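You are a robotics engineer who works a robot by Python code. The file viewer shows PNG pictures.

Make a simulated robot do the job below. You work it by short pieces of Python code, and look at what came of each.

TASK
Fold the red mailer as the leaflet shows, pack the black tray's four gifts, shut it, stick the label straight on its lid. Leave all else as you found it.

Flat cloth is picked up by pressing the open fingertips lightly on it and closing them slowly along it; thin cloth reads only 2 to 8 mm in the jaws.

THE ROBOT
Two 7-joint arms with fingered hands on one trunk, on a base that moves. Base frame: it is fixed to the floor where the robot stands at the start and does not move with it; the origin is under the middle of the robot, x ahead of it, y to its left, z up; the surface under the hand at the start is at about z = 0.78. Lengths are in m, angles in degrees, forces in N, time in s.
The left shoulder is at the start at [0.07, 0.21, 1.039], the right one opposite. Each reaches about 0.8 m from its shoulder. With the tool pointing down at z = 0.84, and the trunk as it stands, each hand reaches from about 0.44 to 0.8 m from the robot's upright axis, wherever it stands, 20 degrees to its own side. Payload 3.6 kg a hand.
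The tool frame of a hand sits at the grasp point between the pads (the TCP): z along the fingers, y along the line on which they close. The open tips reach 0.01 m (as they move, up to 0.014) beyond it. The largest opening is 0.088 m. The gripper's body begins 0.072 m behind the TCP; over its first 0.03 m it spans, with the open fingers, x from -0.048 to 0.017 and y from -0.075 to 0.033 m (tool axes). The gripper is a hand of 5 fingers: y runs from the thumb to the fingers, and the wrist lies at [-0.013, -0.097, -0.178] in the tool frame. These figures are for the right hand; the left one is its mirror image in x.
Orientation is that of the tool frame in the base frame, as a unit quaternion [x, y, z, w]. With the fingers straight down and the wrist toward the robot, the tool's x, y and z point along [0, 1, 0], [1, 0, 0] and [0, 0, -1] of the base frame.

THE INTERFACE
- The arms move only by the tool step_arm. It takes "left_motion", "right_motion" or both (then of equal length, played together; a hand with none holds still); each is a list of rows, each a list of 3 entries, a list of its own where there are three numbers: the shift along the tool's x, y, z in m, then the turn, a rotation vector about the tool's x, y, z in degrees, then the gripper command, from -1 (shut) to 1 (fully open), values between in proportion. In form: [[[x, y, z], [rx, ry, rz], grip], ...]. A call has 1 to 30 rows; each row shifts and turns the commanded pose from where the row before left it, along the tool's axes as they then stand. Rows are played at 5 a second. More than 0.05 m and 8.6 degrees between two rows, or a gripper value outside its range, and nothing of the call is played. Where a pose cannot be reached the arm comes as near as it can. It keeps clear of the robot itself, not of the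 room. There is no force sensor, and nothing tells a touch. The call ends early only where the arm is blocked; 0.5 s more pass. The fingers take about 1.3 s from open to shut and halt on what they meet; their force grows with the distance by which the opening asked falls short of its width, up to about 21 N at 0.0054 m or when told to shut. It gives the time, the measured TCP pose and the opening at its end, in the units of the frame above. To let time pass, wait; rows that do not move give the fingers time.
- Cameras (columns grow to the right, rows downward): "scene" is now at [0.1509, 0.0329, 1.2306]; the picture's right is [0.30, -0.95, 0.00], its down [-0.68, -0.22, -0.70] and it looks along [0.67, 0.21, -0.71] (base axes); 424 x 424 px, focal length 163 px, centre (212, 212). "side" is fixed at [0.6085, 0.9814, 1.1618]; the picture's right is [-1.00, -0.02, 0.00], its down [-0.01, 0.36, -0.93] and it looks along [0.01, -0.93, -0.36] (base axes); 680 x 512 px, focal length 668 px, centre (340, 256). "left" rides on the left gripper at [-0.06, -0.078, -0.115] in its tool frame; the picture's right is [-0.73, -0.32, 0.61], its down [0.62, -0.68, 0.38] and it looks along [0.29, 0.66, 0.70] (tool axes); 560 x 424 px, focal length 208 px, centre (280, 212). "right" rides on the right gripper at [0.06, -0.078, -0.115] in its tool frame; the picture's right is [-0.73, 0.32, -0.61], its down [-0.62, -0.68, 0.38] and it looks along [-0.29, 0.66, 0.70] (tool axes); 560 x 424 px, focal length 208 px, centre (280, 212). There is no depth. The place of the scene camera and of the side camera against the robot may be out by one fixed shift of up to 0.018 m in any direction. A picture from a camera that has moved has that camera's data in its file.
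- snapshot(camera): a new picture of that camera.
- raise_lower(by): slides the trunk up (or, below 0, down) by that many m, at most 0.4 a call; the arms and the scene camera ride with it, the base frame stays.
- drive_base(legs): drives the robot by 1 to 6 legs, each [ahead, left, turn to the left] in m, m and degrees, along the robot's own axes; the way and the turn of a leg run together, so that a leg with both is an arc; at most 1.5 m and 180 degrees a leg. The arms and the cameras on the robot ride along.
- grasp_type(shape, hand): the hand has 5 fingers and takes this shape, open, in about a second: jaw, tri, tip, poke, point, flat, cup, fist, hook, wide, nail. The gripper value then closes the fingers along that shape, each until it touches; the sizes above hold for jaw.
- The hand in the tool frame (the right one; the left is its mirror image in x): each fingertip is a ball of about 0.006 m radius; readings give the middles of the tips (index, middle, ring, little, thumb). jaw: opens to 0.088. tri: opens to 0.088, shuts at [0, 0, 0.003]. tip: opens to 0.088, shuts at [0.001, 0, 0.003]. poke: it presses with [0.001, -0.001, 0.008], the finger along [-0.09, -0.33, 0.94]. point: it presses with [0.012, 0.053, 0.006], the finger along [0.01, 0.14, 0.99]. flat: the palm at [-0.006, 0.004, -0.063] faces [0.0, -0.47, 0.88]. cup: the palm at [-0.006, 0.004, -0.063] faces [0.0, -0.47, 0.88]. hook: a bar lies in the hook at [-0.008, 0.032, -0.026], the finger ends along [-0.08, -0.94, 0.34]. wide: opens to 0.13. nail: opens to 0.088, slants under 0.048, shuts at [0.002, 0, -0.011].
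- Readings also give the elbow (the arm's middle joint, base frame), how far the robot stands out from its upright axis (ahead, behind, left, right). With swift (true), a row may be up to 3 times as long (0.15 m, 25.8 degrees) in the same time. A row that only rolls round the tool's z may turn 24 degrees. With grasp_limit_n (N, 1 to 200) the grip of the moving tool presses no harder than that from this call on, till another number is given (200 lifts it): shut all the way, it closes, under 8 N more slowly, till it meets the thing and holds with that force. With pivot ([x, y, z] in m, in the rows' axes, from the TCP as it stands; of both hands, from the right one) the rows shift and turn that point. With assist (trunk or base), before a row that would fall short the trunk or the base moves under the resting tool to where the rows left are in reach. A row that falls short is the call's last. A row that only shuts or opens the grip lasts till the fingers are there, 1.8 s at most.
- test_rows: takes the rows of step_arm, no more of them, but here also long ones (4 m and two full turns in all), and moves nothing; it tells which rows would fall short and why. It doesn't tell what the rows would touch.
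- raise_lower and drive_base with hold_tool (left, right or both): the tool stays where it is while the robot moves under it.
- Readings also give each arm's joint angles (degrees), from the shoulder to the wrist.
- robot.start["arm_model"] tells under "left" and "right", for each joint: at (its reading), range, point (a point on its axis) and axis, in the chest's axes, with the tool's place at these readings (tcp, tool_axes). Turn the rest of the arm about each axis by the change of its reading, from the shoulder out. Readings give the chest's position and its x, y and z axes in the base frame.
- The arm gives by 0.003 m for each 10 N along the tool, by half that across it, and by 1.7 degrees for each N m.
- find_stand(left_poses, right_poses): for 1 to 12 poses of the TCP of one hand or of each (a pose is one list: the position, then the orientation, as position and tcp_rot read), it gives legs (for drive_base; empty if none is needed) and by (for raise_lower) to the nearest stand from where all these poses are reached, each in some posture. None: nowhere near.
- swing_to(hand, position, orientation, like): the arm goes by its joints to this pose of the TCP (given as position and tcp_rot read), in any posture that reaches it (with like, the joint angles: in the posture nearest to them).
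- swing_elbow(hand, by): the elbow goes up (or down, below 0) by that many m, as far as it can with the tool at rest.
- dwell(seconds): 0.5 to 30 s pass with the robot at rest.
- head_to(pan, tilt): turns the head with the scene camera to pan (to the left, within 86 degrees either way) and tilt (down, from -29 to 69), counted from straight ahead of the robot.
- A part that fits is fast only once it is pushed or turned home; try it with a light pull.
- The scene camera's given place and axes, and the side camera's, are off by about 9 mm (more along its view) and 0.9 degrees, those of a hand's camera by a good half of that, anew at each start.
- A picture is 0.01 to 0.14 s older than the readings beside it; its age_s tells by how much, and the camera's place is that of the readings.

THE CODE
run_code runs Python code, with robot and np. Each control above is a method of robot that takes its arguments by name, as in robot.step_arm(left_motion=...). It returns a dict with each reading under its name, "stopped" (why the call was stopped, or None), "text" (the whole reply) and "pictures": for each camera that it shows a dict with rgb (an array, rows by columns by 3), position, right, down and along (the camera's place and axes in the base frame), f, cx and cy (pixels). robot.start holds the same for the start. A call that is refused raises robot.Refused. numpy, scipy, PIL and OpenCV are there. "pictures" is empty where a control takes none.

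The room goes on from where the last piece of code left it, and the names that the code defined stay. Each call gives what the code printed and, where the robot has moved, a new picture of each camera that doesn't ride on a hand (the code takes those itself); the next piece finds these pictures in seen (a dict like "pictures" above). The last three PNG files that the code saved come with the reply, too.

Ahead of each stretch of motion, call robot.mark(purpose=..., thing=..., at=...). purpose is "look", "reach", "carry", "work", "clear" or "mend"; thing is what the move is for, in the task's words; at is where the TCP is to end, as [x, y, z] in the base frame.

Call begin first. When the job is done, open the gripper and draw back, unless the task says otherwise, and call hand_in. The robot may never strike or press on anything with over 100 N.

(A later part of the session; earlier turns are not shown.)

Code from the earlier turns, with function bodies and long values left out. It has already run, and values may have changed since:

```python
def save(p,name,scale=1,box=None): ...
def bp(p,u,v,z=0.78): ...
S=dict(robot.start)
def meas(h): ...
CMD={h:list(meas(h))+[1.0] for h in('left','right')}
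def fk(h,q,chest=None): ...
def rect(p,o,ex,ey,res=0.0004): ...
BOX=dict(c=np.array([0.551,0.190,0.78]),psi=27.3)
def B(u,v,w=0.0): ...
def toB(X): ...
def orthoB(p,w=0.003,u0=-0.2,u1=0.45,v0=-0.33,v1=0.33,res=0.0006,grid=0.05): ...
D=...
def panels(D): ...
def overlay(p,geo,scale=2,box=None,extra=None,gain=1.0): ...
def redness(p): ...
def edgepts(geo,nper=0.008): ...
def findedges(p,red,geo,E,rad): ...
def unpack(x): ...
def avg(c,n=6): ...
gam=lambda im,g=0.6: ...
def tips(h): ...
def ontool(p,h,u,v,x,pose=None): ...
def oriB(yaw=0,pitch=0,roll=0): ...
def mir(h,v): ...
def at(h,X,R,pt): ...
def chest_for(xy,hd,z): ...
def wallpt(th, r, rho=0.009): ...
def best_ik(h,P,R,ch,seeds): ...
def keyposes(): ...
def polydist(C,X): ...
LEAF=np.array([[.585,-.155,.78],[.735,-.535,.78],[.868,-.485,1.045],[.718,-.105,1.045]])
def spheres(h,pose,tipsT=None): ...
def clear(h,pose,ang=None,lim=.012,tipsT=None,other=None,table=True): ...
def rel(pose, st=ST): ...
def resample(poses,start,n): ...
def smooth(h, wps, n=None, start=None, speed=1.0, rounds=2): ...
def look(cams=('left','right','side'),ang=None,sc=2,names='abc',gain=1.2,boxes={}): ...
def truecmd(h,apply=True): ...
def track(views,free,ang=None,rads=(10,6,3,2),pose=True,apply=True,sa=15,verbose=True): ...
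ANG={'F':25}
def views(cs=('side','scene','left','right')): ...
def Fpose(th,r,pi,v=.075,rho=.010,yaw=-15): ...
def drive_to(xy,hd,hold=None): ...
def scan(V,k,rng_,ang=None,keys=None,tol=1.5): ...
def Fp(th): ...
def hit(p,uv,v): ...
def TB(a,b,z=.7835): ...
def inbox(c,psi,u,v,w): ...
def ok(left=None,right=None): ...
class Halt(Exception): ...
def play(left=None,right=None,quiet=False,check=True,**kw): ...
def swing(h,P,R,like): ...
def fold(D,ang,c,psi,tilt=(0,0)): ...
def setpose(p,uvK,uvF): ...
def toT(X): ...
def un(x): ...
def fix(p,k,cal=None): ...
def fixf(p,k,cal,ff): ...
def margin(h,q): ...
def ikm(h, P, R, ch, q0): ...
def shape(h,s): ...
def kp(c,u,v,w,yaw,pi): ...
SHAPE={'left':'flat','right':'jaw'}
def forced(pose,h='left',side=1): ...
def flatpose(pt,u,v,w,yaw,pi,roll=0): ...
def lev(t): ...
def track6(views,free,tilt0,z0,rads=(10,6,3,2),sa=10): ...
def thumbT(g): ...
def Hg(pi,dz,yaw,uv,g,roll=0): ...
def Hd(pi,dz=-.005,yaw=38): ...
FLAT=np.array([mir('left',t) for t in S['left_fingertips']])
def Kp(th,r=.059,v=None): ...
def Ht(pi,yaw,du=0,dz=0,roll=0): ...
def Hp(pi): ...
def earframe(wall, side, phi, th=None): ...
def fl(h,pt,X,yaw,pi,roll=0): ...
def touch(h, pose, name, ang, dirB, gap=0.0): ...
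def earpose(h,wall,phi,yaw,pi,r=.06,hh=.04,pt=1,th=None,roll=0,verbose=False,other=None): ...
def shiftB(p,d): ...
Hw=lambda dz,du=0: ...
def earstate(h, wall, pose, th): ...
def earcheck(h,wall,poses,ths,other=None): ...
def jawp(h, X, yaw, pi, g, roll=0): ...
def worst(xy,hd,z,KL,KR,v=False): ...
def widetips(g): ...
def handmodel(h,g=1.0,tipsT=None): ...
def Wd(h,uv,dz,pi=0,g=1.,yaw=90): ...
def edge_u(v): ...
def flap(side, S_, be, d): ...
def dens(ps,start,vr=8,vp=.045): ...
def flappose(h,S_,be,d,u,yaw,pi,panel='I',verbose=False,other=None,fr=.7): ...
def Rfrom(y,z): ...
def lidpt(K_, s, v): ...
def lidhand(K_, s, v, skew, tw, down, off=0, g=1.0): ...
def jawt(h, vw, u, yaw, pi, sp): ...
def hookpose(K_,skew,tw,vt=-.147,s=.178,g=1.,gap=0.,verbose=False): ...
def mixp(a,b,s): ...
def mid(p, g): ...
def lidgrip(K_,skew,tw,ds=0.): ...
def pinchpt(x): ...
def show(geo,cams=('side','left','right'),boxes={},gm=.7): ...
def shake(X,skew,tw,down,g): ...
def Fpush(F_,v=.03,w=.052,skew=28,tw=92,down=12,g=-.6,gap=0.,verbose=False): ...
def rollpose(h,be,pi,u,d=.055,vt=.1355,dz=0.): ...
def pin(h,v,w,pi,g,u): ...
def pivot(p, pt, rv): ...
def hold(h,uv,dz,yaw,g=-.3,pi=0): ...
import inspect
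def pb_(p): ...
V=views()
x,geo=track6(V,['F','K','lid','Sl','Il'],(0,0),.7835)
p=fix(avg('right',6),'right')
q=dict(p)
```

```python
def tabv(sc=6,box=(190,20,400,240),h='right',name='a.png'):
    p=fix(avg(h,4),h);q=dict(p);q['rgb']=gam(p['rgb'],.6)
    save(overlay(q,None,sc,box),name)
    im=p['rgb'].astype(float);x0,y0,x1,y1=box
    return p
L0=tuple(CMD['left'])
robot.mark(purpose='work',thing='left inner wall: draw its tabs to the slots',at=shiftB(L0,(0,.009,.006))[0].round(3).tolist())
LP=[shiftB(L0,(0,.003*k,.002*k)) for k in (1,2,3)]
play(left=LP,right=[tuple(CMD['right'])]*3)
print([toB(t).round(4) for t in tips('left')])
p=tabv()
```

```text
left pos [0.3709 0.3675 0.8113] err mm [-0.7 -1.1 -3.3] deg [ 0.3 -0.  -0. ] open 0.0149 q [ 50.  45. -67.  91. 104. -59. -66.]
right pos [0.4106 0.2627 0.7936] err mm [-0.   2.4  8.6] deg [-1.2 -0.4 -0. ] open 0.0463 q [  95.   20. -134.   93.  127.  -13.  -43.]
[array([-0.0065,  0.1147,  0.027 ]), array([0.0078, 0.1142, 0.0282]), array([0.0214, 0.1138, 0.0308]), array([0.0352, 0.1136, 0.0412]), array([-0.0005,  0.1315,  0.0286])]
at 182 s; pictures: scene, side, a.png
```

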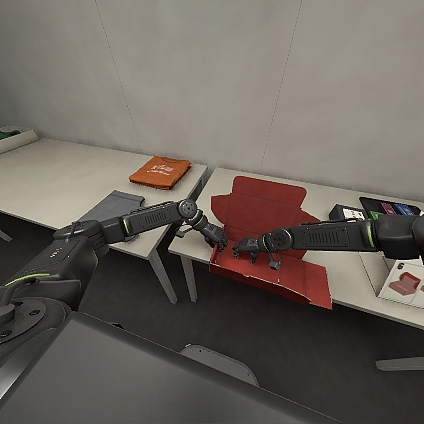

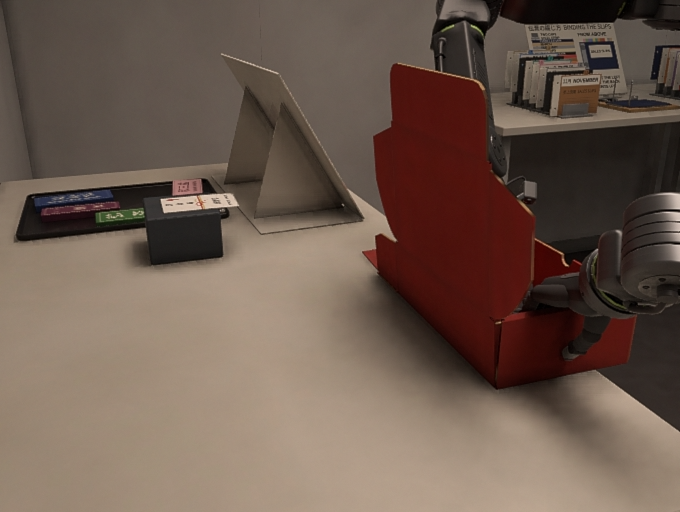

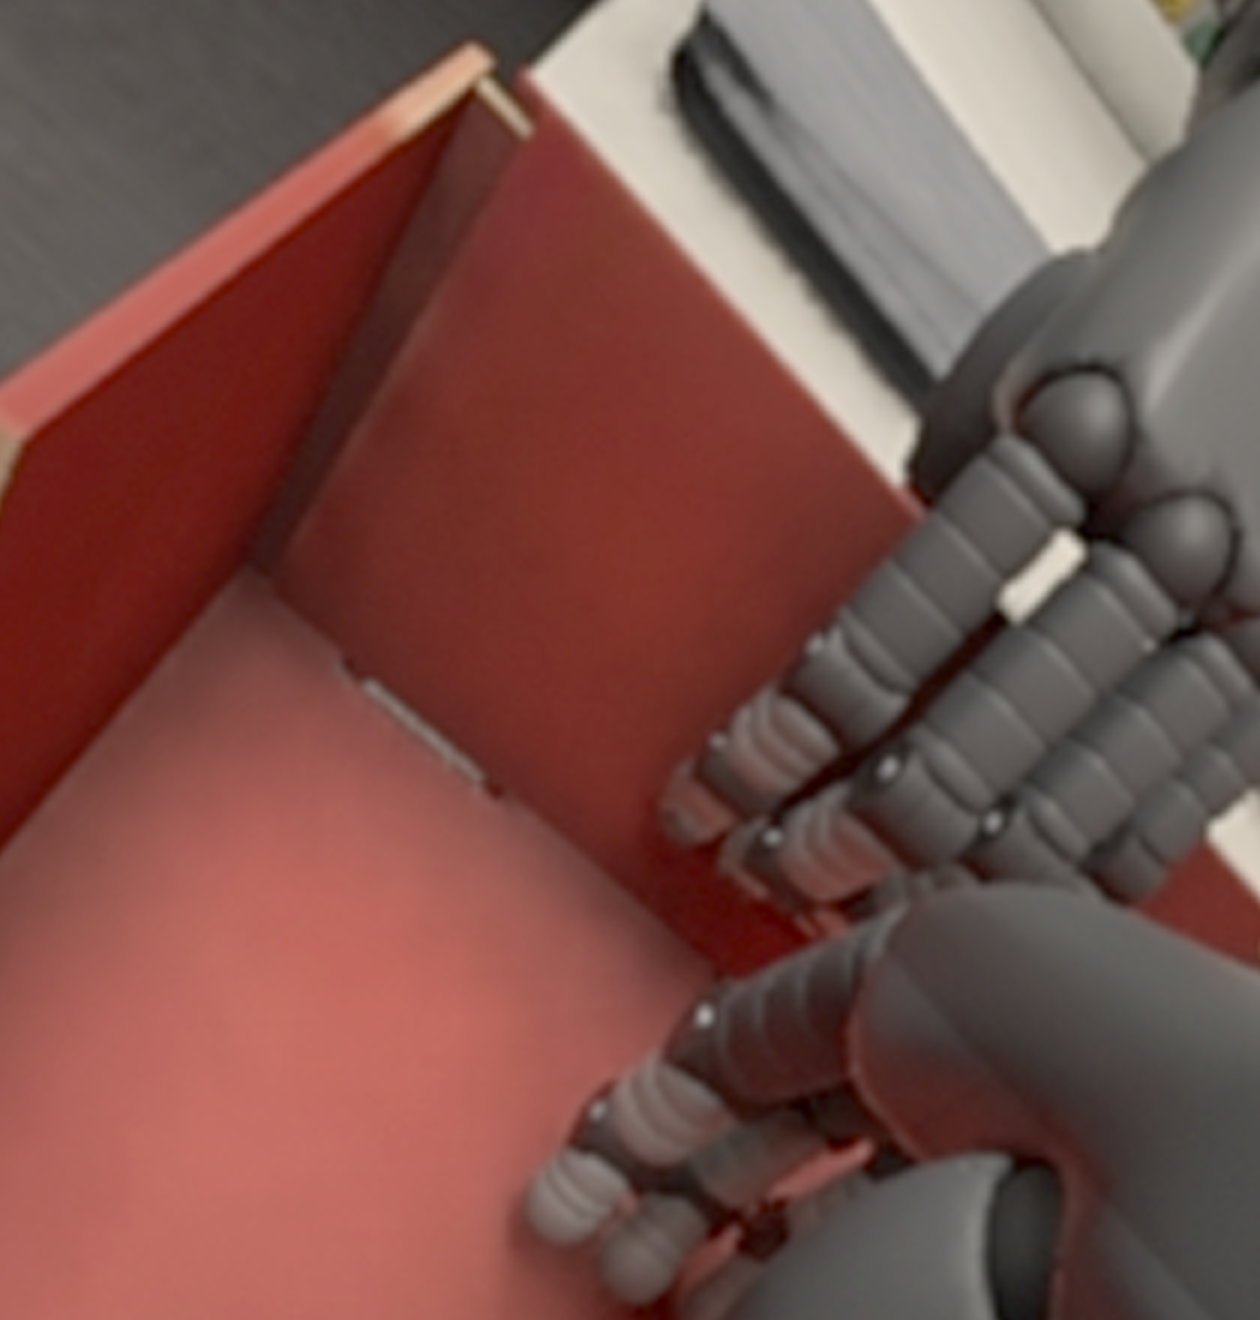

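```python
L1=tuple(CMD['left'])
robot.mark(purpose='work',thing='left inner wall: press its tabs down into the slots',at=shiftB(L1,(0,0,-.012))[0].round(3).tolist())
LP=[shiftB(L1,(0,0,-.004*k)) for k in (1,2,3)]
r=play(left=LP,right=[tuple(CMD['right'])]*3)
print(r['text'][:1500])
print([toB(t).round(4) for t in tips('left')],toB(meas('left')[0]))
p=tabv()
```

```text
left pos [0.3693 0.3684 0.8096] err mm [-2.3 -0.2  7. ] deg [ 0.  -0.5  0. ] open 0.0124 q [ 50.  44. -67.  90. 104. -59. -67.]
right pos [0.4097 0.2621 0.7919] err mm [-0.9  1.8  6.9] deg [-1.2 -0.2 -0.1] open 0.0455 q [  94.   20. -134.   93.  127.  -13.  -43.]
t: 182.9
left_position: [0.3693, 0.3684, 0.8096]
left_tcp_rot: [0.986, 0.144, 0.016, 0.078]
left_opening: 0.0124
left_shape: jaw
left_fingertips: [[-0.005, 0.0128, 0.0034], [0.0078, 0.0142, 0.0021], [0.0226, 0.0142, -0.0008], [0.0364, 0.0154, -0.0111], [0.0003, -0.0016, 0.0003]]
left_joint angles: [49.9, 44.4, -66.9, 90.3, 103.9, -58.9, -67.1]
left_elbow: [0.0678, 0.5672, 1.0157]
right_position: [0.4097, 0.2621, 0.7919]
right_tcp_rot: [-0.112, 0.994, 0.007, -0.001]
right_opening: 0.0455
right_shape: wide
right_fingertips: [[0.0055, 0.0294, 0.003], [-0.0092, 0.028, 0.0036], [-0.0227, 0.0286, 0.0], [-0.0364, 0.0296, -0.0097], [0.0, -0.0287, 0.003]]
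right_joint angles: [94.4, 20.2, -133.5, 93.0, 127.2, -13.0, -43.1]
right_elbow: [0.4209, -0.0506, 1.1629]
left joints allow a turn about the tool's z of: [120.0, -110.0]
right joints allow a turn about the tool's z of: [10.0, -100.0]
trunk travel left (down, up): [-0.695, 0.245]
robot x, y, heading: [-0.0264, 0.095, 21.1]
stands out: [0.542, 0.267, 0.482, 0.371]
chest position: [-0.0289, 0.0961, 1.1601]
chest axes: [[0.9332, 0.3593, 0.0015], [-0.3593, 0.9332, -0.0005], [-0.0015, -0.0001, 1.0]]
head pan, tilt: [17.7, 45.1]
[array([-0.0073,  0.1171,  0.0247]), array([0.0054, 0.1154, 0.0263]), array([0.0202, 0.1153, 0.0293]), array([0.0339, 0.1151, 0.0398]), array([-0.0014,  0.1316,  0.0256])] [-0.00180008  0.13003991  0.0261    ]
at 183 s; pictures: scene, side, a.png
```

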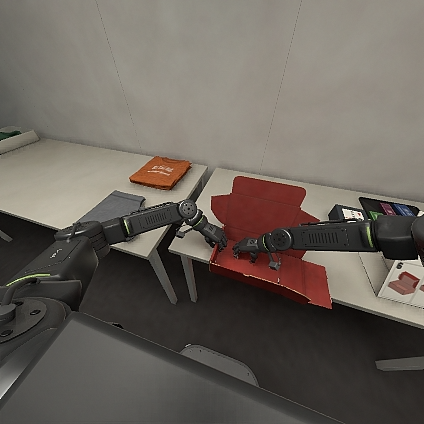

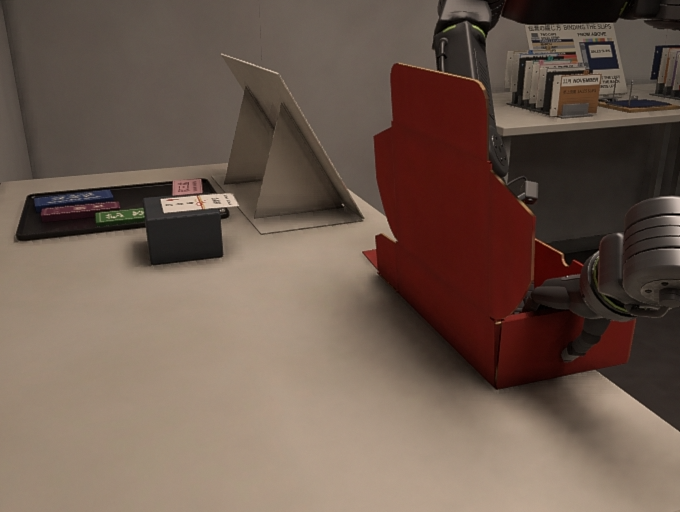

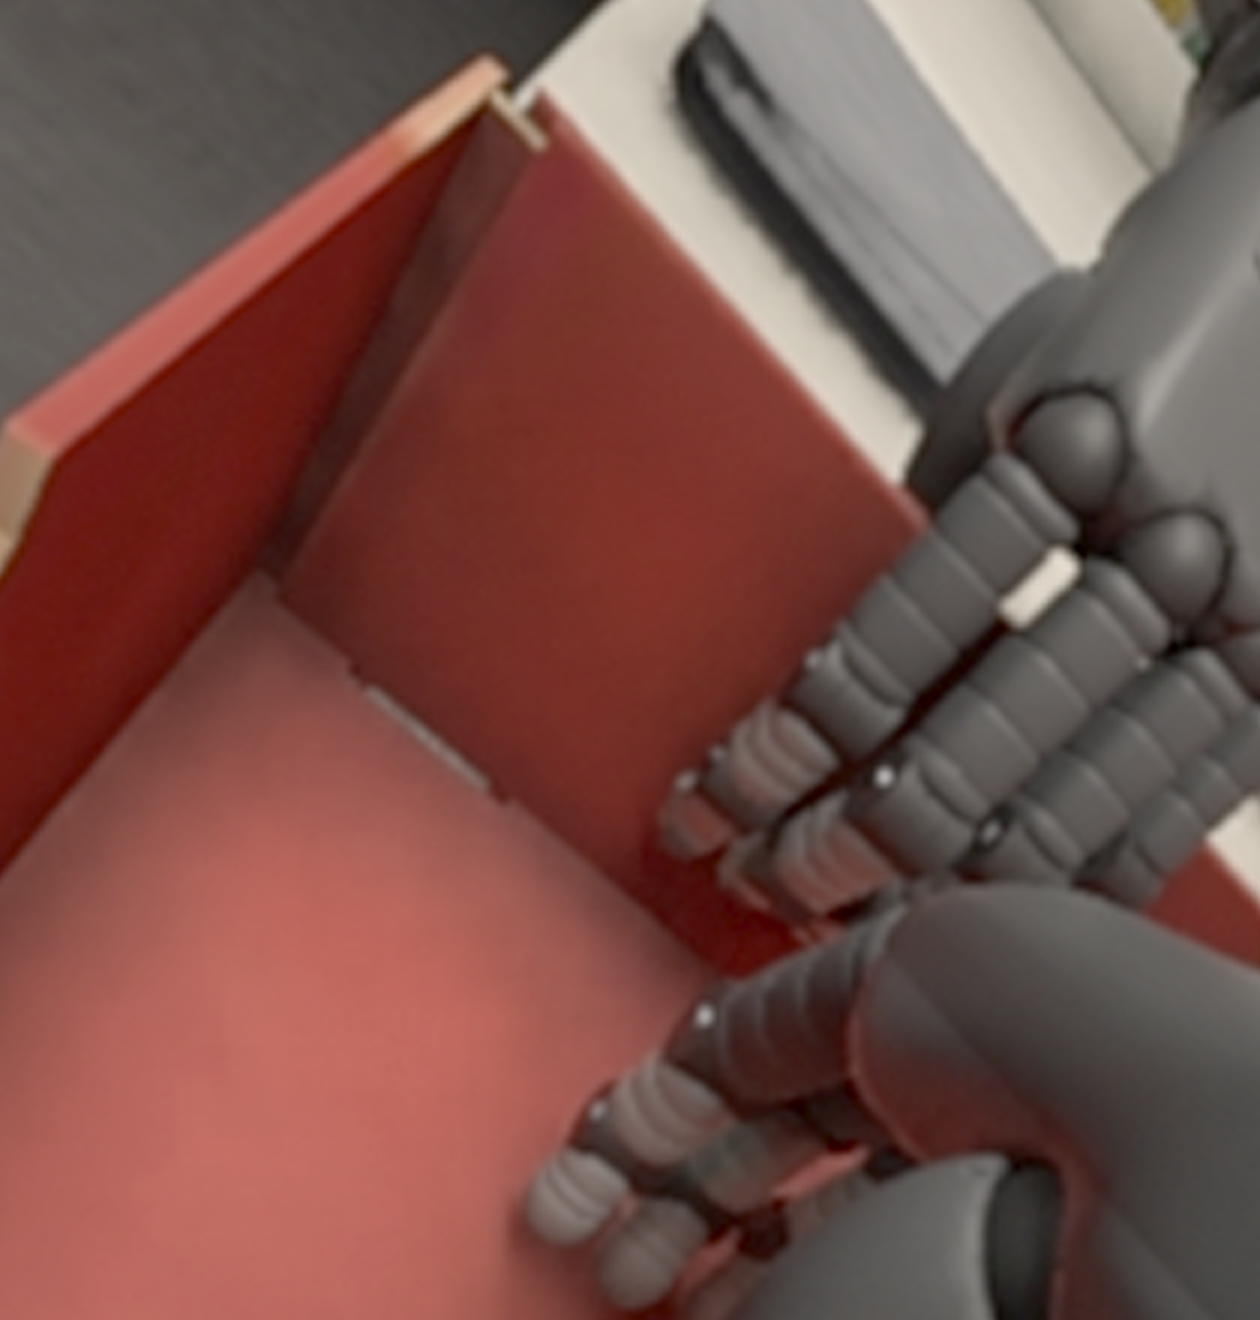

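```python
pm,Rm=meas('left');L2=tuple(CMD['left'])
a_=(pm+B(0,-.001,0)-B(0,0,0),L2[1],-1.)
b_=(B(-.002,.1245,.034),oriB(-90,4),-.5)
print(clear('left',b_,dict(ANG,Sl=90,Rl=90,Il=90),lim=.01,other=CMD['right']))
robot.mark(purpose='clear',thing='left inner wall (check that it holds)',at=b_[0].round(3).tolist())
LP=[a_,mixp(a_,b_,.25)[:2]+(-.7,),mixp(a_,b_,.6)[:2]+(-.55,),b_]
r=play(left=LP,right=[tuple(CMD['right'])]*4)
print([toB(t).round(4) for t in tips('left')])
p=tabv()
```

```text
['eFl~it 9', 'eKl~rt 9', 'Sl~tht 8', 'Rl~l 7', 'Il~it 1', 'OTHER m~m 21']
left pos [0.3699 0.3647 0.8172] err mm [-1.   1.6 -0.3] deg [ 0.1 -0.4  0.3] open 0.0201 q [ 53.  45. -69.  95.  97. -58. -56.]
right pos [0.4101 0.2625 0.7918] err mm [-0.5  2.2  6.8] deg [-1.3 -0.3 -0.1] open 0.0463 q [  95.   20. -134.   93.  127.  -13.  -43.]
[array([-0.0069,  0.1103,  0.032 ]), array([0.0067, 0.1114, 0.0336]), array([0.0205, 0.1113, 0.0349]), array([0.0336, 0.1092, 0.0461]), array([-0.003 ,  0.1348,  0.0326])]
at 185 s; pictures: scene, side, a.png
```

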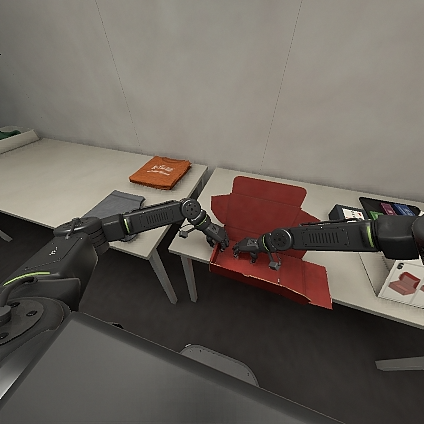

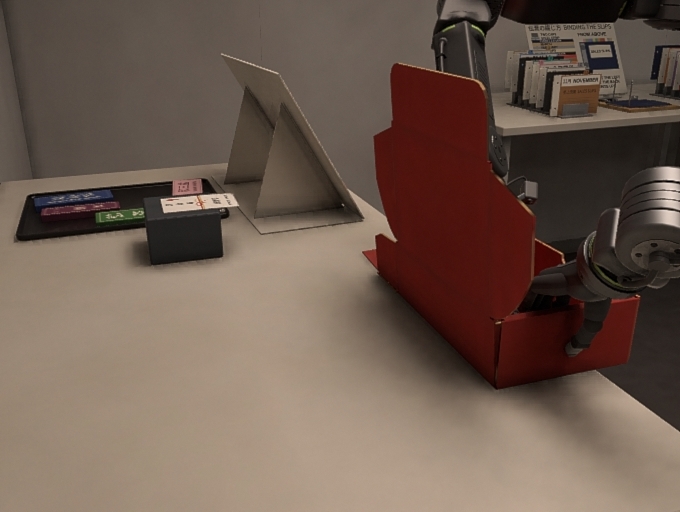

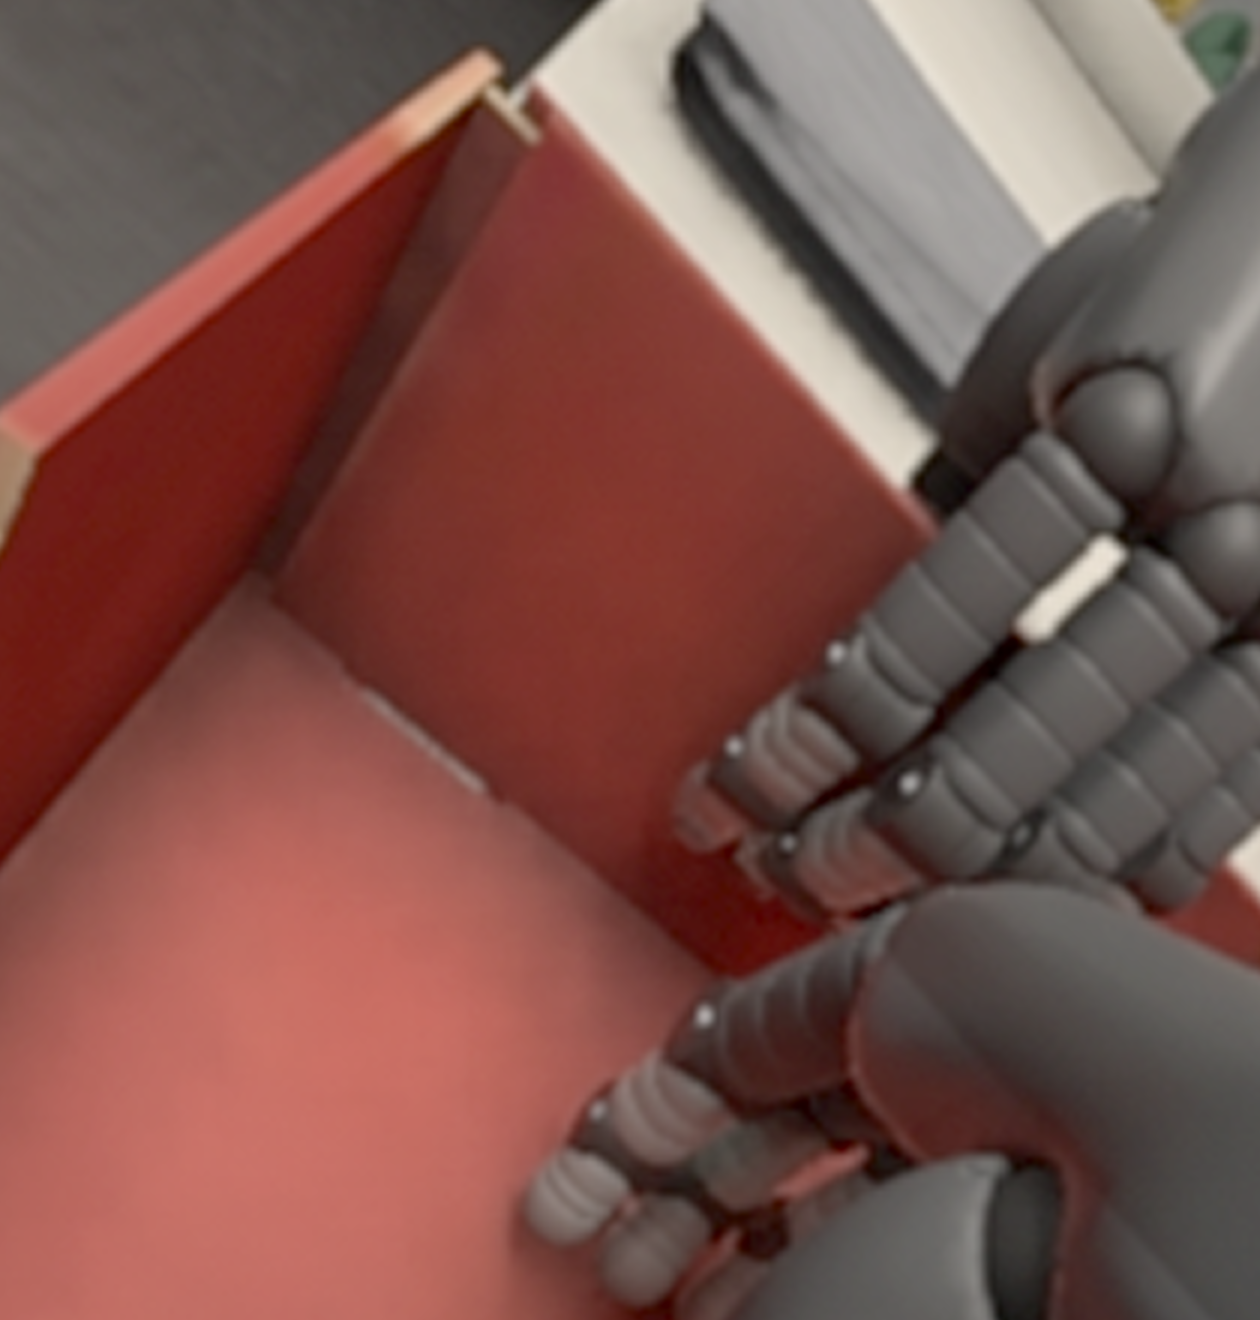

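```python
ANG.update(Sl=90,Rl=90,Il=90,K=89,lid=-3,F=85.5,eFr=0,eKr=0,Sr=0)
def armpts(h,q,ch=None):
    P_,T_,pts=fk(h,q,ch);e=pts[3];w=pts[5];s=np.linspace(0,1,8)[:,None]
    return np.r_[pts[1]*(1-s)+e*s,e*(1-s)+w*s,w*(1-s)+pts[6]*s]
def armclear(h,q,ang=None,ch=None,rad=.048):
    C=armpts(h,q,ch);out=[]
    polys={'leaf':LEAF,'table':np.array([[.258,.53,.778],[.713,-.68,.778],[1.36,-.44,.778],[.905,.77,.778]])}
    if ang is not None: polys.update({k:v[0] for k,v in fold(D,ang,BOX['c'],BOX['psi'])[0].items()})
    for k,X in polys.items():
        d=polydist(C,X).min()-rad
        if d<.03: out.append('ARM~%s %.0f'%(k,d*1000))
    return out
SH0=dict(SHAPE)
SHAPE['left']='wide';SHAPE['right']='flat'
HA=Wd('left',(-.005,.095),-.006,0,1.,90)
print('HA',clear('left',HA,ANG),ikm('left',HA[0],HA[1],None,np.array(S['left_joint angles']))[0].round())
EKl=[(.112,.176,.028,-100,16),(.085,.176,.028,-100,16),(.062,.175,.03,-100,16),(.037,.160,.036,-94,13),(.028,.128,.042,-86,10),(.037,.099,.042,-75,7.5)]
EFl=[(-.112,.172,.028,-72,17),(-.082,.171,.028,-73,17),(-.052,.160,.035,-79,15),(-.037,.130,.042,-91,11),(-.045,.091,.042,-105,7.5)]
EKr=[fl('right',0,(u,-v,w),-y,pi) for u,v,w,y,pi in EKl]
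EFr=[fl('right',1,(u,-v,w),-y,pi) for u,v,w,y,pi in EFl]
earcheck('right','K',EKr,[89],other=HA);earcheck('right','F',EFr,[85.5],other=HA)
q=np.array(S['right_joint angles'],float)
for p in EKr+EFr:
    q,e=ikm('right',p[0],p[1],None,q);print(q.round(),armclear('right',q,ANG),[x for x in clear('right',p,None,lim=.05)])
SHAPE.update(SH0)
```

```text
HA ['base~mt -8', 'table~mt -3'] [ 53.  29. -76.  88.  83. -55. -44.]
[  69.   24. -112.   15.  164.  -81. -124.] 18.0 -19:i r78 h55 
[  69.   29. -113.   23.  164.  -81. -123.] 7.9 6:it r52 h28 
[  69.   34. -107.   31.  158.  -81. -121.] 0.3 30:it r55 h30 
[  65.   50.  -93.   63.  142.  -64. -104.] 0.0 59:it r58 h35 
[ 68.  56. -97.  82. 135. -47. -88.] 0.0 108:mt r34 h38 
[  74.   57. -105.   93.  126.  -31.  -68.] 0.0 170:rt r16 h37 K~lt 1
[ -12.   82.  -34.  115.  141.  -26. -102.] 0.0 -6:rt r64 h27 
[ -2.  77. -37. 110. 131. -33. -93.] 0.0 23:rt r63 h24 
[ 11.  71. -41. 104. 120. -45. -83.] 0.0 52:rt r68 h29 
[ 35.  64. -58.  97. 115. -56. -81.] 0.0 92:mt r47 h38 
[ 64.  57. -91.  93. 123. -57. -88.] 0.0 144:it r30 h44 
[  69.   24. -112.   15.  164.  -81. -124.] ['ARM~leaf 17'] ['leaf~wrist 35', 'table~rt 21']
[  69.   29. -113.   23.  164.  -81. -123.] ['ARM~leaf 10'] ['leaf~wrist 20', 'table~rt 21']
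[  69.   34. -107.   31.  158.  -81. -121.] ['ARM~leaf 5'] ['leaf~wrist 12', 'table~rt 23']
[  65.   50.  -93.   63.  142.  -64. -104.] ['ARM~leaf 27'] ['leaf~wrist 33', 'table~rt 29']
[ 68.  56. -97.  82. 135. -47. -88.] [] ['table~rt 35']
[  74.   57. -105.   93.  126.  -31.  -68.] [] ['table~rt 35']
[ -13.   82.  -34.  115.  140.  -26. -102.] [] []
[ -3.  77. -37. 110. 131. -33. -92.] [] ['table~rt 34']
[ 11.  70. -41. 104. 120. -45. -83.] [] ['table~rt 31']
[ 35.  64. -58.  97. 115. -56. -81.] [] ['table~rt 38']
[ 64.  57. -91.  93. 123. -57. -88.] [] ['table~rt 39']
at 185 s; pictures: none, as the robot has not moved
```

```python
SHAPE['left']='wide';SHAPE['right']='flat'
def ep(wall,phi,pt,r_,h_,yaw,pi,roll=0,gap=0.):
    o,a,d,m=earframe(wall,-1,phi);nm='e'+wall+'r';ang=dict(ANG,**{nm:phi})
    p=fl('right',pt,o+a*h_+d*r_-m*.009,yaw,pi,roll);p,n_,s,c=touch('right',p,nm,ang,m,gap)
    cb=toB(c)-o
    return p,ang,'%s r%.0f h%.0f s%.0f'%(n_,cb@d*1000,cb@a*1000,s*1000)
def evalp(p,ang,skip,q,other=None,h='right'):
    q,e=ikm(h,p[0],p[1],None,q)
    return q,e,[x for x in clear(h,p,ang,lim=.015,other=other) if not x.startswith(skip)]+armclear(h,q,ang)+[x for x in clear(h,p,None,lim=.05,table=False)]
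q0=np.array([40,60,-70,90,120,-50,-80.])
for phi in (0,30):
  for yaw in (55,65,75,85):
    for pi in (0,8,16):
        p,ang,t=ep('K',phi,0,.055,.03,yaw,pi);q,e,c=evalp(p,ang,'eKr',q0)
        print(phi,yaw,pi,t,q.round(),round(e,1),c)
SHAPE.update(SH0)
```

```text
0 55 0 tht r77 h53 s-40 [ 54.  55. -71.  81.  96. -45. -41.] 0.0 []
0 55 8 tht r79 h48 s-42 [ 50.  56. -70.  78. 108. -38. -54.] 0.0 []
0 55 16 tht r81 h41 s-42 [ 44.  54. -65.  75. 122. -34. -70.] 0.0 ['leaf~wrist 46']
0 65 0 tht r76 h49 s-35 [ 56.  52. -71.  72. 105. -52. -58.] 0.0 []
0 65 8 tht r78 h44 s-36 [ 52.  51. -69.  69. 116. -48. -70.] 0.0 ['leaf~wrist 36']
0 65 16 tht r79 h39 s-36 [ 46.  50. -63.  64. 126. -49. -83.] 0.0 ['ARM~leaf 18', 'leaf~wrist 20']
0 75 0 tht r81 h49 s-30 [ 65.  48. -83.  62. 119. -56. -75.] 0.0 ['leaf~wrist 39']
0 75 8 tht r83 h44 s-28 [ 60.  47. -79.  58. 128. -56. -86.] 0.0 ['ARM~leaf 16', 'leaf~wrist 20']
0 75 16 tht r85 h39 s-25 [ 57.  46. -78.  52. 139. -58. -97.] 0.0 ['leaf~wrist 4', 'ARM~leaf -1', 'leaf~wrist 4']
0 85 0 i r69 h66 s-2 [ 73.  47. -99.  61. 131. -58. -89.] 0.0 ['leaf~wrist 37']
0 85 8 i r74 h64 s-2 [ 68.  46. -95.  54. 140. -61. -98.] 0.0 ['ARM~leaf 11', 'leaf~wrist 16']
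0 85 16 i r79 h61 s-2 [  60.   42.  -83.   45.  142.  -68. -105.] 0.0 ['leaf~wrist -1', 'ARM~leaf -8', 'leaf~wrist -1']
30 55 0 i r69 h66 s-2 [ 46.  65. -69.  99.  88. -40. -31.] 0.0 []
30 55 8 i r74 h64 s-2 [ 44.  67. -72.  96. 102. -30. -45.] 0.0 []
30 55 16 i r79 h61 s-2 [ 38.  66. -68.  93. 122. -24. -67.] 0.0 []
30 65 0 it r55 h30 s-0 [ 51.  62. -71.  91. 101. -46. -50.] 0.0 []
30 65 8 it r55 h30 s-0 [ 46.  63. -69.  88. 113. -40. -64.] 0.0 []
30 65 16 it r55 h30 s-0 [ 39.  61. -64.  84. 126. -39. -79.] 0.0 []
30 75 0 it r55 h30 s-0 [ 53.  58. -71.  82. 107. -54. -65.] 0.0 []
30 75 8 it r55 h30 s-0 [ 48.  57. -68.  78. 118. -52. -77.] 0.0 []
30 75 16 it r55 h30 s-0 [ 43.  55. -63.  73. 127. -53. -88.] 0.0 ['leaf~wrist 34']
30 85 0 it r55 h30 s-0 [ 68.  54. -91.  72. 123. -57. -82.] 0.0 []
30 85 8 it r55 h30 s-0 [ 65.  53. -91.  67. 135. -57. -94.] 0.0 ['ARM~leaf 27', 'leaf~wrist 30']
30 85 16 it r55 h30 s-0 [  57.   50.  -82.   59.  141.  -62. -102.] 0.0 ['leaf~wrist 11', 'ARM~leaf 7', 'leaf~wrist 11']
at 185 s; pictures: none, as the robot has not moved
```

```python
SHAPE['left']='wide';SHAPE['right']='flat'
q=np.array([70,47,-95,62,128,-58,-85.])
KS=[(0,0,.058,.022,82,-3,.012),(0,0,.058,.022,82,-3,0),(25,0,.057,.026,78,0,0),(50,0,.057,.032,76,3,0),(75,0,.055,.035,74,6,0),(100,0,.053,.036,70,6,0),(120,0,.053,.036,66,6,0),(133,0,.053,.036,63,6,0)]
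EKr=[]
for phi,pt,r_,h_,yaw,pi,gap in KS:
    p,ang,t=ep('K',phi,pt,r_,h_,yaw,pi,0,gap);q,e,c=evalp(p,ang,'eKr',q,HA);EKr.append(p)
    print(phi,yaw,pi,t,toB(p[0]+p[1]@FLAT[0]).round(3),q.round(),round(e,1),c)
print()
FS=[(0,2,.058,.028,72,10,.014),(0,2,.058,.028,72,10,0),(25,2,.057,.03,74,10,0),(50,2,.057,.033,78,10,0),(75,1,.057,.035,85,8,0),(100,1,.055,.036,92,6,0),(120,1,.055,.036,98,4,0),(133,1,.055,.036,102,3,0)]
EFr=[]
ANG['eKr']=64
for phi,pt,r_,h_,yaw,pi,gap in FS:
    p,ang,t=ep('F',phi,pt,r_,h_,yaw,pi,0,gap);q,e,c=evalp(p,ang,'eFr',q,HA);EFr.append(p)
    print(phi,yaw,pi,t,toB(p[0]+p[1]@FLAT[1]).round(3),q.round(),round(e,1),c)
ANG['eKr']=0
SHAPE.update(SH0)
```

```text
0 82 -3 tht r87 h43 s-37 [ 0.128 -0.181  0.021] [  77.   40. -109.   49.  139.  -58.  -91.] 0.0 ['table~mt 14', 'leaf~wrist 38']
0 82 -3 i r80 h63 s-3 [ 0.094 -0.181  0.022] [  80.   47. -111.   64.  136.  -52.  -86.] 0.0 ['table~mt 15', 'leaf~wrist 44']
25 78 0 it r57 h26 s-0 [ 0.066 -0.179  0.026] [  80.   55. -113.   77.  135.  -44.  -81.] 0.0 []
50 76 3 it r57 h32 s-0 [ 0.044 -0.167  0.033] [  80.   60. -113.   86.  135.  -38.  -79.] 0.0 []
75 74 6 it r55 h35 s-0 [ 0.031 -0.146  0.036] [  79.   61. -113.   92.  135.  -32.  -77.] 0.0 []
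100 70 6 mt r33 h33 s-5 [ 0.028 -0.128  0.037] [  83.   61. -119.   98.  130.  -24.  -68.] 0.0 []
120 66 6 mt r35 h33 s-11 [ 0.027 -0.114  0.037] [  85.   60. -122.  102.  120.  -18.  -54.] 0.0 []
133 63 6 mt r38 h33 s-13 [ 0.028 -0.103  0.037] [  85.   60. -122.  105.  106.  -15.  -37.] 0.0 ['K~rt 15']

0 72 10 lt r82 h38 s-28 [-0.135 -0.167  0.026] [  72.   89. -122.  123.  129.  -18.  -88.] 0.0 []
0 72 10 lt r82 h38 s-13 [-0.12  -0.167  0.028] [  73.   87. -121.  121.  129.  -19.  -87.] 0.0 []
25 74 10 rt r57 h30 s-0 [-0.083 -0.165  0.033] [  75.   82. -118.  115.  132.  -24.  -86.] 0.0 []
50 78 10 rt r57 h33 s-0 [-0.062 -0.154  0.037] [  76.   77. -117.  111.  134.  -28.  -87.] 0.0 []
75 85 8 mt r57 h35 s-0 [-0.032 -0.147  0.039] [  79.   69. -115.  101.  135.  -37.  -88.] 0.0 ['eKr~lt 14']
100 92 6 mt r55 h36 s-0 [-0.029 -0.123  0.04 ] [  81.   63. -115.   98.  133.  -41.  -87.] 0.0 ['eKr~l -2']
120 98 4 mt r55 h36 s-0 [-0.032 -0.103  0.04 ] [  83.   58. -115.   97.  131.  -44.  -86.] 0.0 ['eKr~l 10']
133 102 3 it r35 h41 s-2 [-0.037 -0.094  0.04 ] [  83.   56. -115.   96.  130.  -46.  -87.] 0.0 ['eKr~l 15']
at 185 s; pictures: none, as the robot has not moved
```

```python
def chk(h,ps,ang,skip=(),other=None,lim=.01,q=None):
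    q=np.array(S[h+'_joint angles'],float) if q is None else q
    for i,p in enumerate(ps):
        o=other[min(i,len(other)-1)] if isinstance(other,list) else other
        q,e=ikm(h,p[0],p[1],None,q)
        c=[x for x in clear(h,p,ang,lim=lim,other=o) if not x.startswith(tuple(skip))]+armclear(h,q,ang)+[x for x in clear(h,p,None,lim=.035,table=False)]
        if c or e>1 or margin(h,q).min()<8: print(' ',h[0],i,toB(p[0]).round(3),q.round(),round(e,1),c)
    return q
R0_=tuple(CMD['right']);L0=tuple(CMD['left'])
RS=(B(.015,-.275,.135),oriB(83,-2),.2)
RP=smooth('right',[shiftB(R0_,(0,-.002,.03)),(B(-.003,-.03,.12),R0_[1],-.3),(B(0,-.15,.135),oriB(84,0),0),RS])
LS_=(B(-.005,.04,.115),oriB(-90,0),.6)
LP=smooth('left',[(B(-.002,.1235,.045),oriB(-90,3),-.2),(B(-.002,.1235,.105),oriB(-90,0),-.1),(B(-.003,.10,.118),oriB(-90,0),.2),LS_],n=len(RP))
print(len(RP),len(LP))
chk('right',RP,ANG,other=LP);chk('left',LP,ANG,other=RP);print(ok(LP,RP))
```

```text
10 10
  r 0 [0.002 0.008 0.038] [  91.   28. -122.   97.  109.  -22.  -30.] 0.0 ['OTHER m~m 13']
  r 1 [-0.    -0.007  0.071] [  95.   32. -121.  102.  110.  -24.  -30.] 0.0 ['OTHER m~m 28']
  l 0 [-0.002  0.124  0.04 ] [ 58.  46. -76.  95. 100. -56. -56.] 0.0 ['Il~it 5', 'OTHER m~m 13']
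  l 1 [-0.002  0.124  0.054] [ 62.  46. -79.  97. 101. -56. -54.] 0.0 ['Il~it 9', 'OTHER m~m 28']
  l 2 [-0.002  0.123  0.071] [ 66.  47. -82.  98. 102. -56. -52.] 0.0 ['Il~it 10']
OK
at 185 s; pictures: scene, side
```

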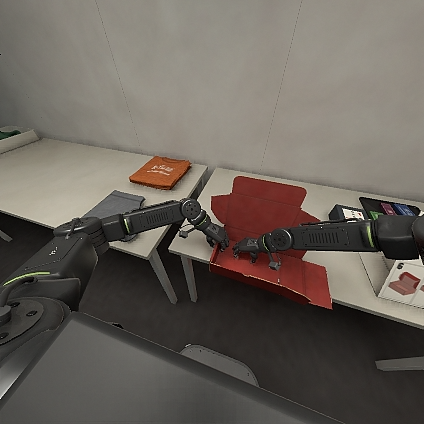

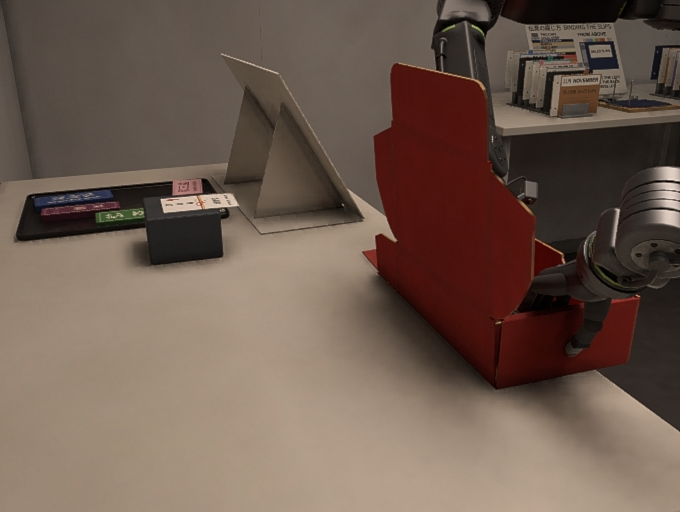

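```python
LP1=[(B(-.002,.1235,.038),oriB(-90,3),-.25),(B(-.002,.125,.06),oriB(-90,2),-.2),(B(-.002,.125,.085),oriB(-90,1),-.1),(B(-.002,.12,.11),oriB(-90,0),0)]
robot.mark(purpose='clear',thing='left inner wall',at=LP1[-1][0].round(3).tolist())
play(left=LP1,right=[tuple(CMD['right'])]*4)
p=tabv(4,(170,10,470,270))
```

```text
left pos [0.3731 0.3578 0.8929] err mm [ 0.7 -1.  -0.6] deg [ 0.2 -0.1  0.2] open 0.0423 q [ 63.  46. -70. 102.  96. -66. -44.]
right pos [0.4104 0.2615 0.7933] err mm [-0.2  1.2  8.3] deg [-1.3 -0.3 -0.1] open 0.0452 q [  95.   20. -134.   93.  127.  -13.  -43.]
at 187 s; pictures: scene, side, a.png
```

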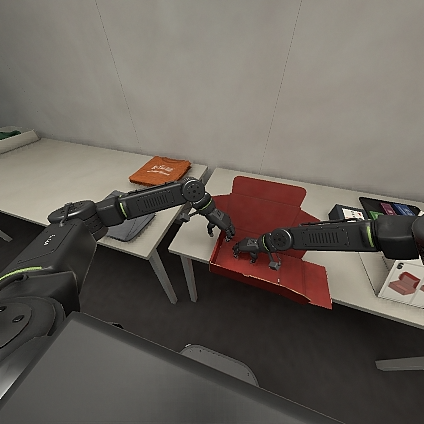

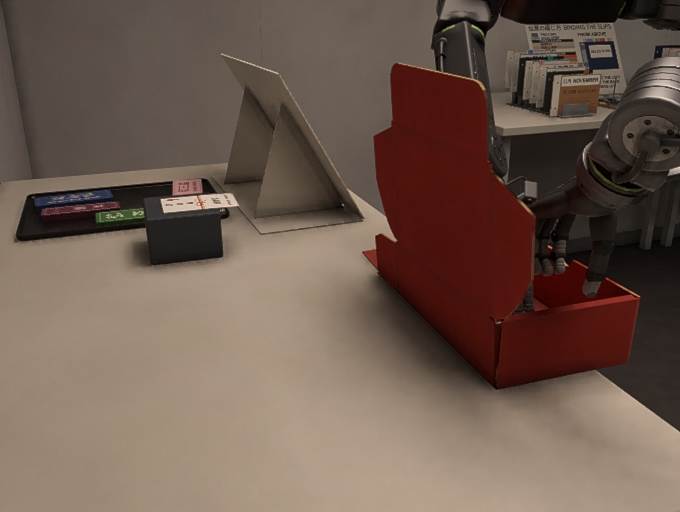

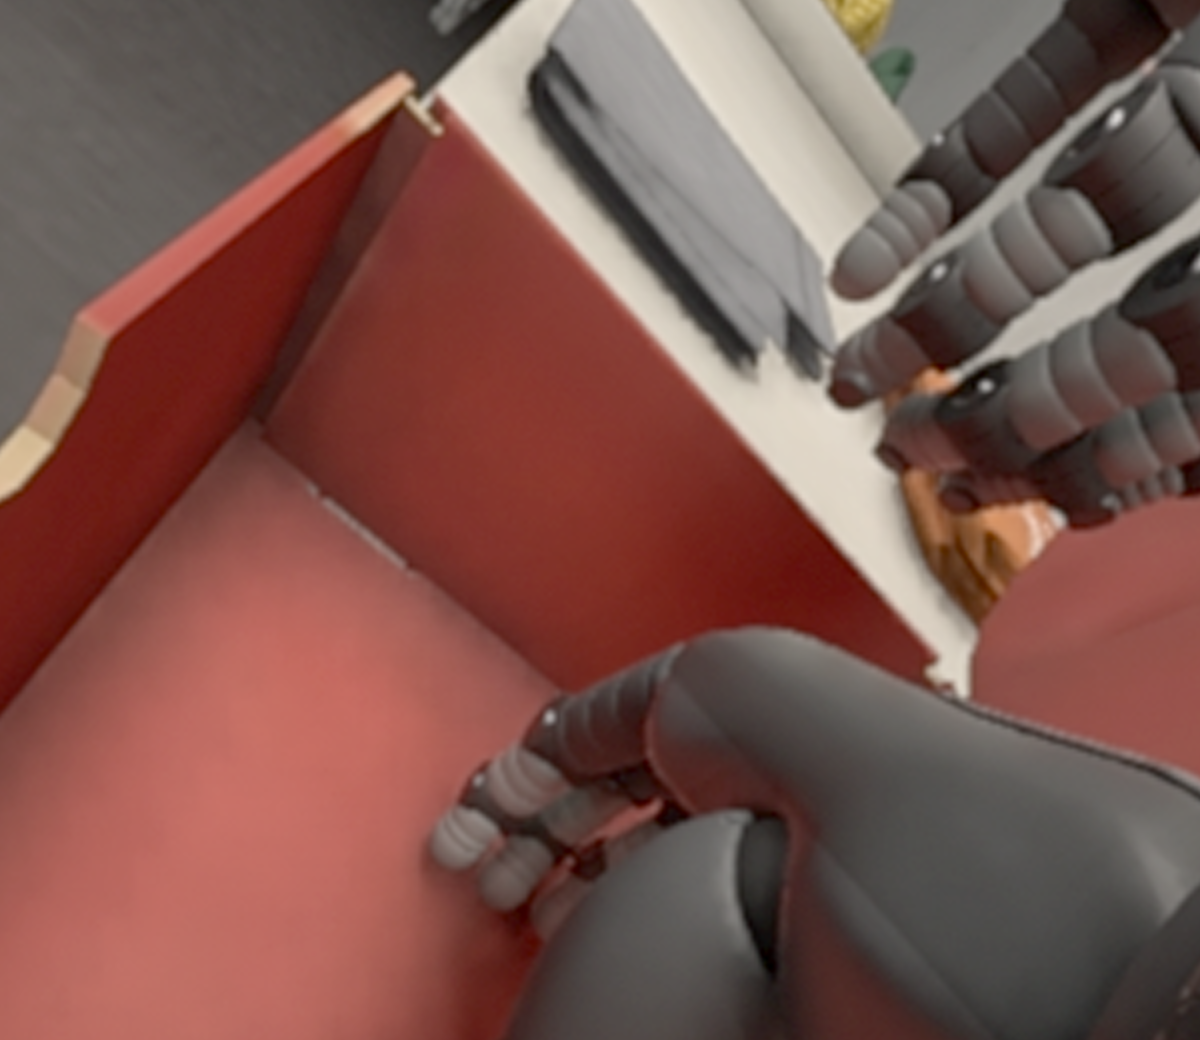

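```python
R0_=tuple(CMD['right'])
RP=smooth('right',[shiftB(R0_,(0,-.004,.03)),(B(-.003,-.035,.12),R0_[1],-.3),(B(0,-.15,.135),oriB(84,0),0),RS])
LP=[tuple(CMD['left'])]*3+smooth('left',[LS_],n=len(RP)-3)
chk('right',RP,ANG,other=LP);chk('left',LP,ANG,other=RP)
robot.mark(purpose='reach',thing='right back ear (right hand), base to hold (left hand)',at=RS[0].round(3).tolist())
play(left=LP,right=RP)
V=views();track(V,['F','K','lid','Sr','eFr','eKr'])
look(('left','right','side'),ANG)
```

```text
r 0 [0.002 0.006 0.037] [  91.   28. -122.   97.  109.  -22.  -31.] 0.0 ['OTHER m~m 31']
  r 1 [-0.    -0.009  0.07 ] [  95.   33. -121.  102.  110.  -24.  -31.] 0.0 ['OTHER m~m 31']
  r 2 [-0.002 -0.028  0.101] [  99.   37. -120.  105.  112.  -28.  -32.] 0.0 ['OTHER m~m 38']
  l 0 [-0.002  0.12   0.11 ] [ 76.  47. -88. 101. 106. -56. -47.] 0.0 ['OTHER m~m 31']
  l 1 [-0.002  0.12   0.11 ] [ 77.  48. -88. 101. 106. -56. -48.] 0.0 ['OTHER m~m 31']
  l 2 [-0.002  0.12   0.11 ] [ 77.  48. -88. 101. 106. -56. -48.] 0.0 ['OTHER m~m 38']
left pos [0.3962 0.2826 0.8982] err mm [ 0.7  0.4 -0.3] deg [0.3 0.1 0.2] open 0.0714 q [ 65.  35. -72. 102.  89. -65. -33.]
right pos [ 0.5183 -0.0093  0.9175] err mm [ 1.5 -0.1 -1. ] deg [-0.1  0.2  0.1] open 0.0798 q [ 106.   68. -121.   98.  128.  -56.  -69.]
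fit [0.4126 0.2475] 19.2 {'F': (83.4, 70), 'K': (89.7, 0), 'lid': (-6.5, 0), 'Sr': (0.7, 0), 'eFr': (-5.3, 16), 'eKr': (-1.9, 21)} [86, 101, 73, 137] res 0.33
at 190 s; pictures: scene, side, a.png, b.png, c.png
```

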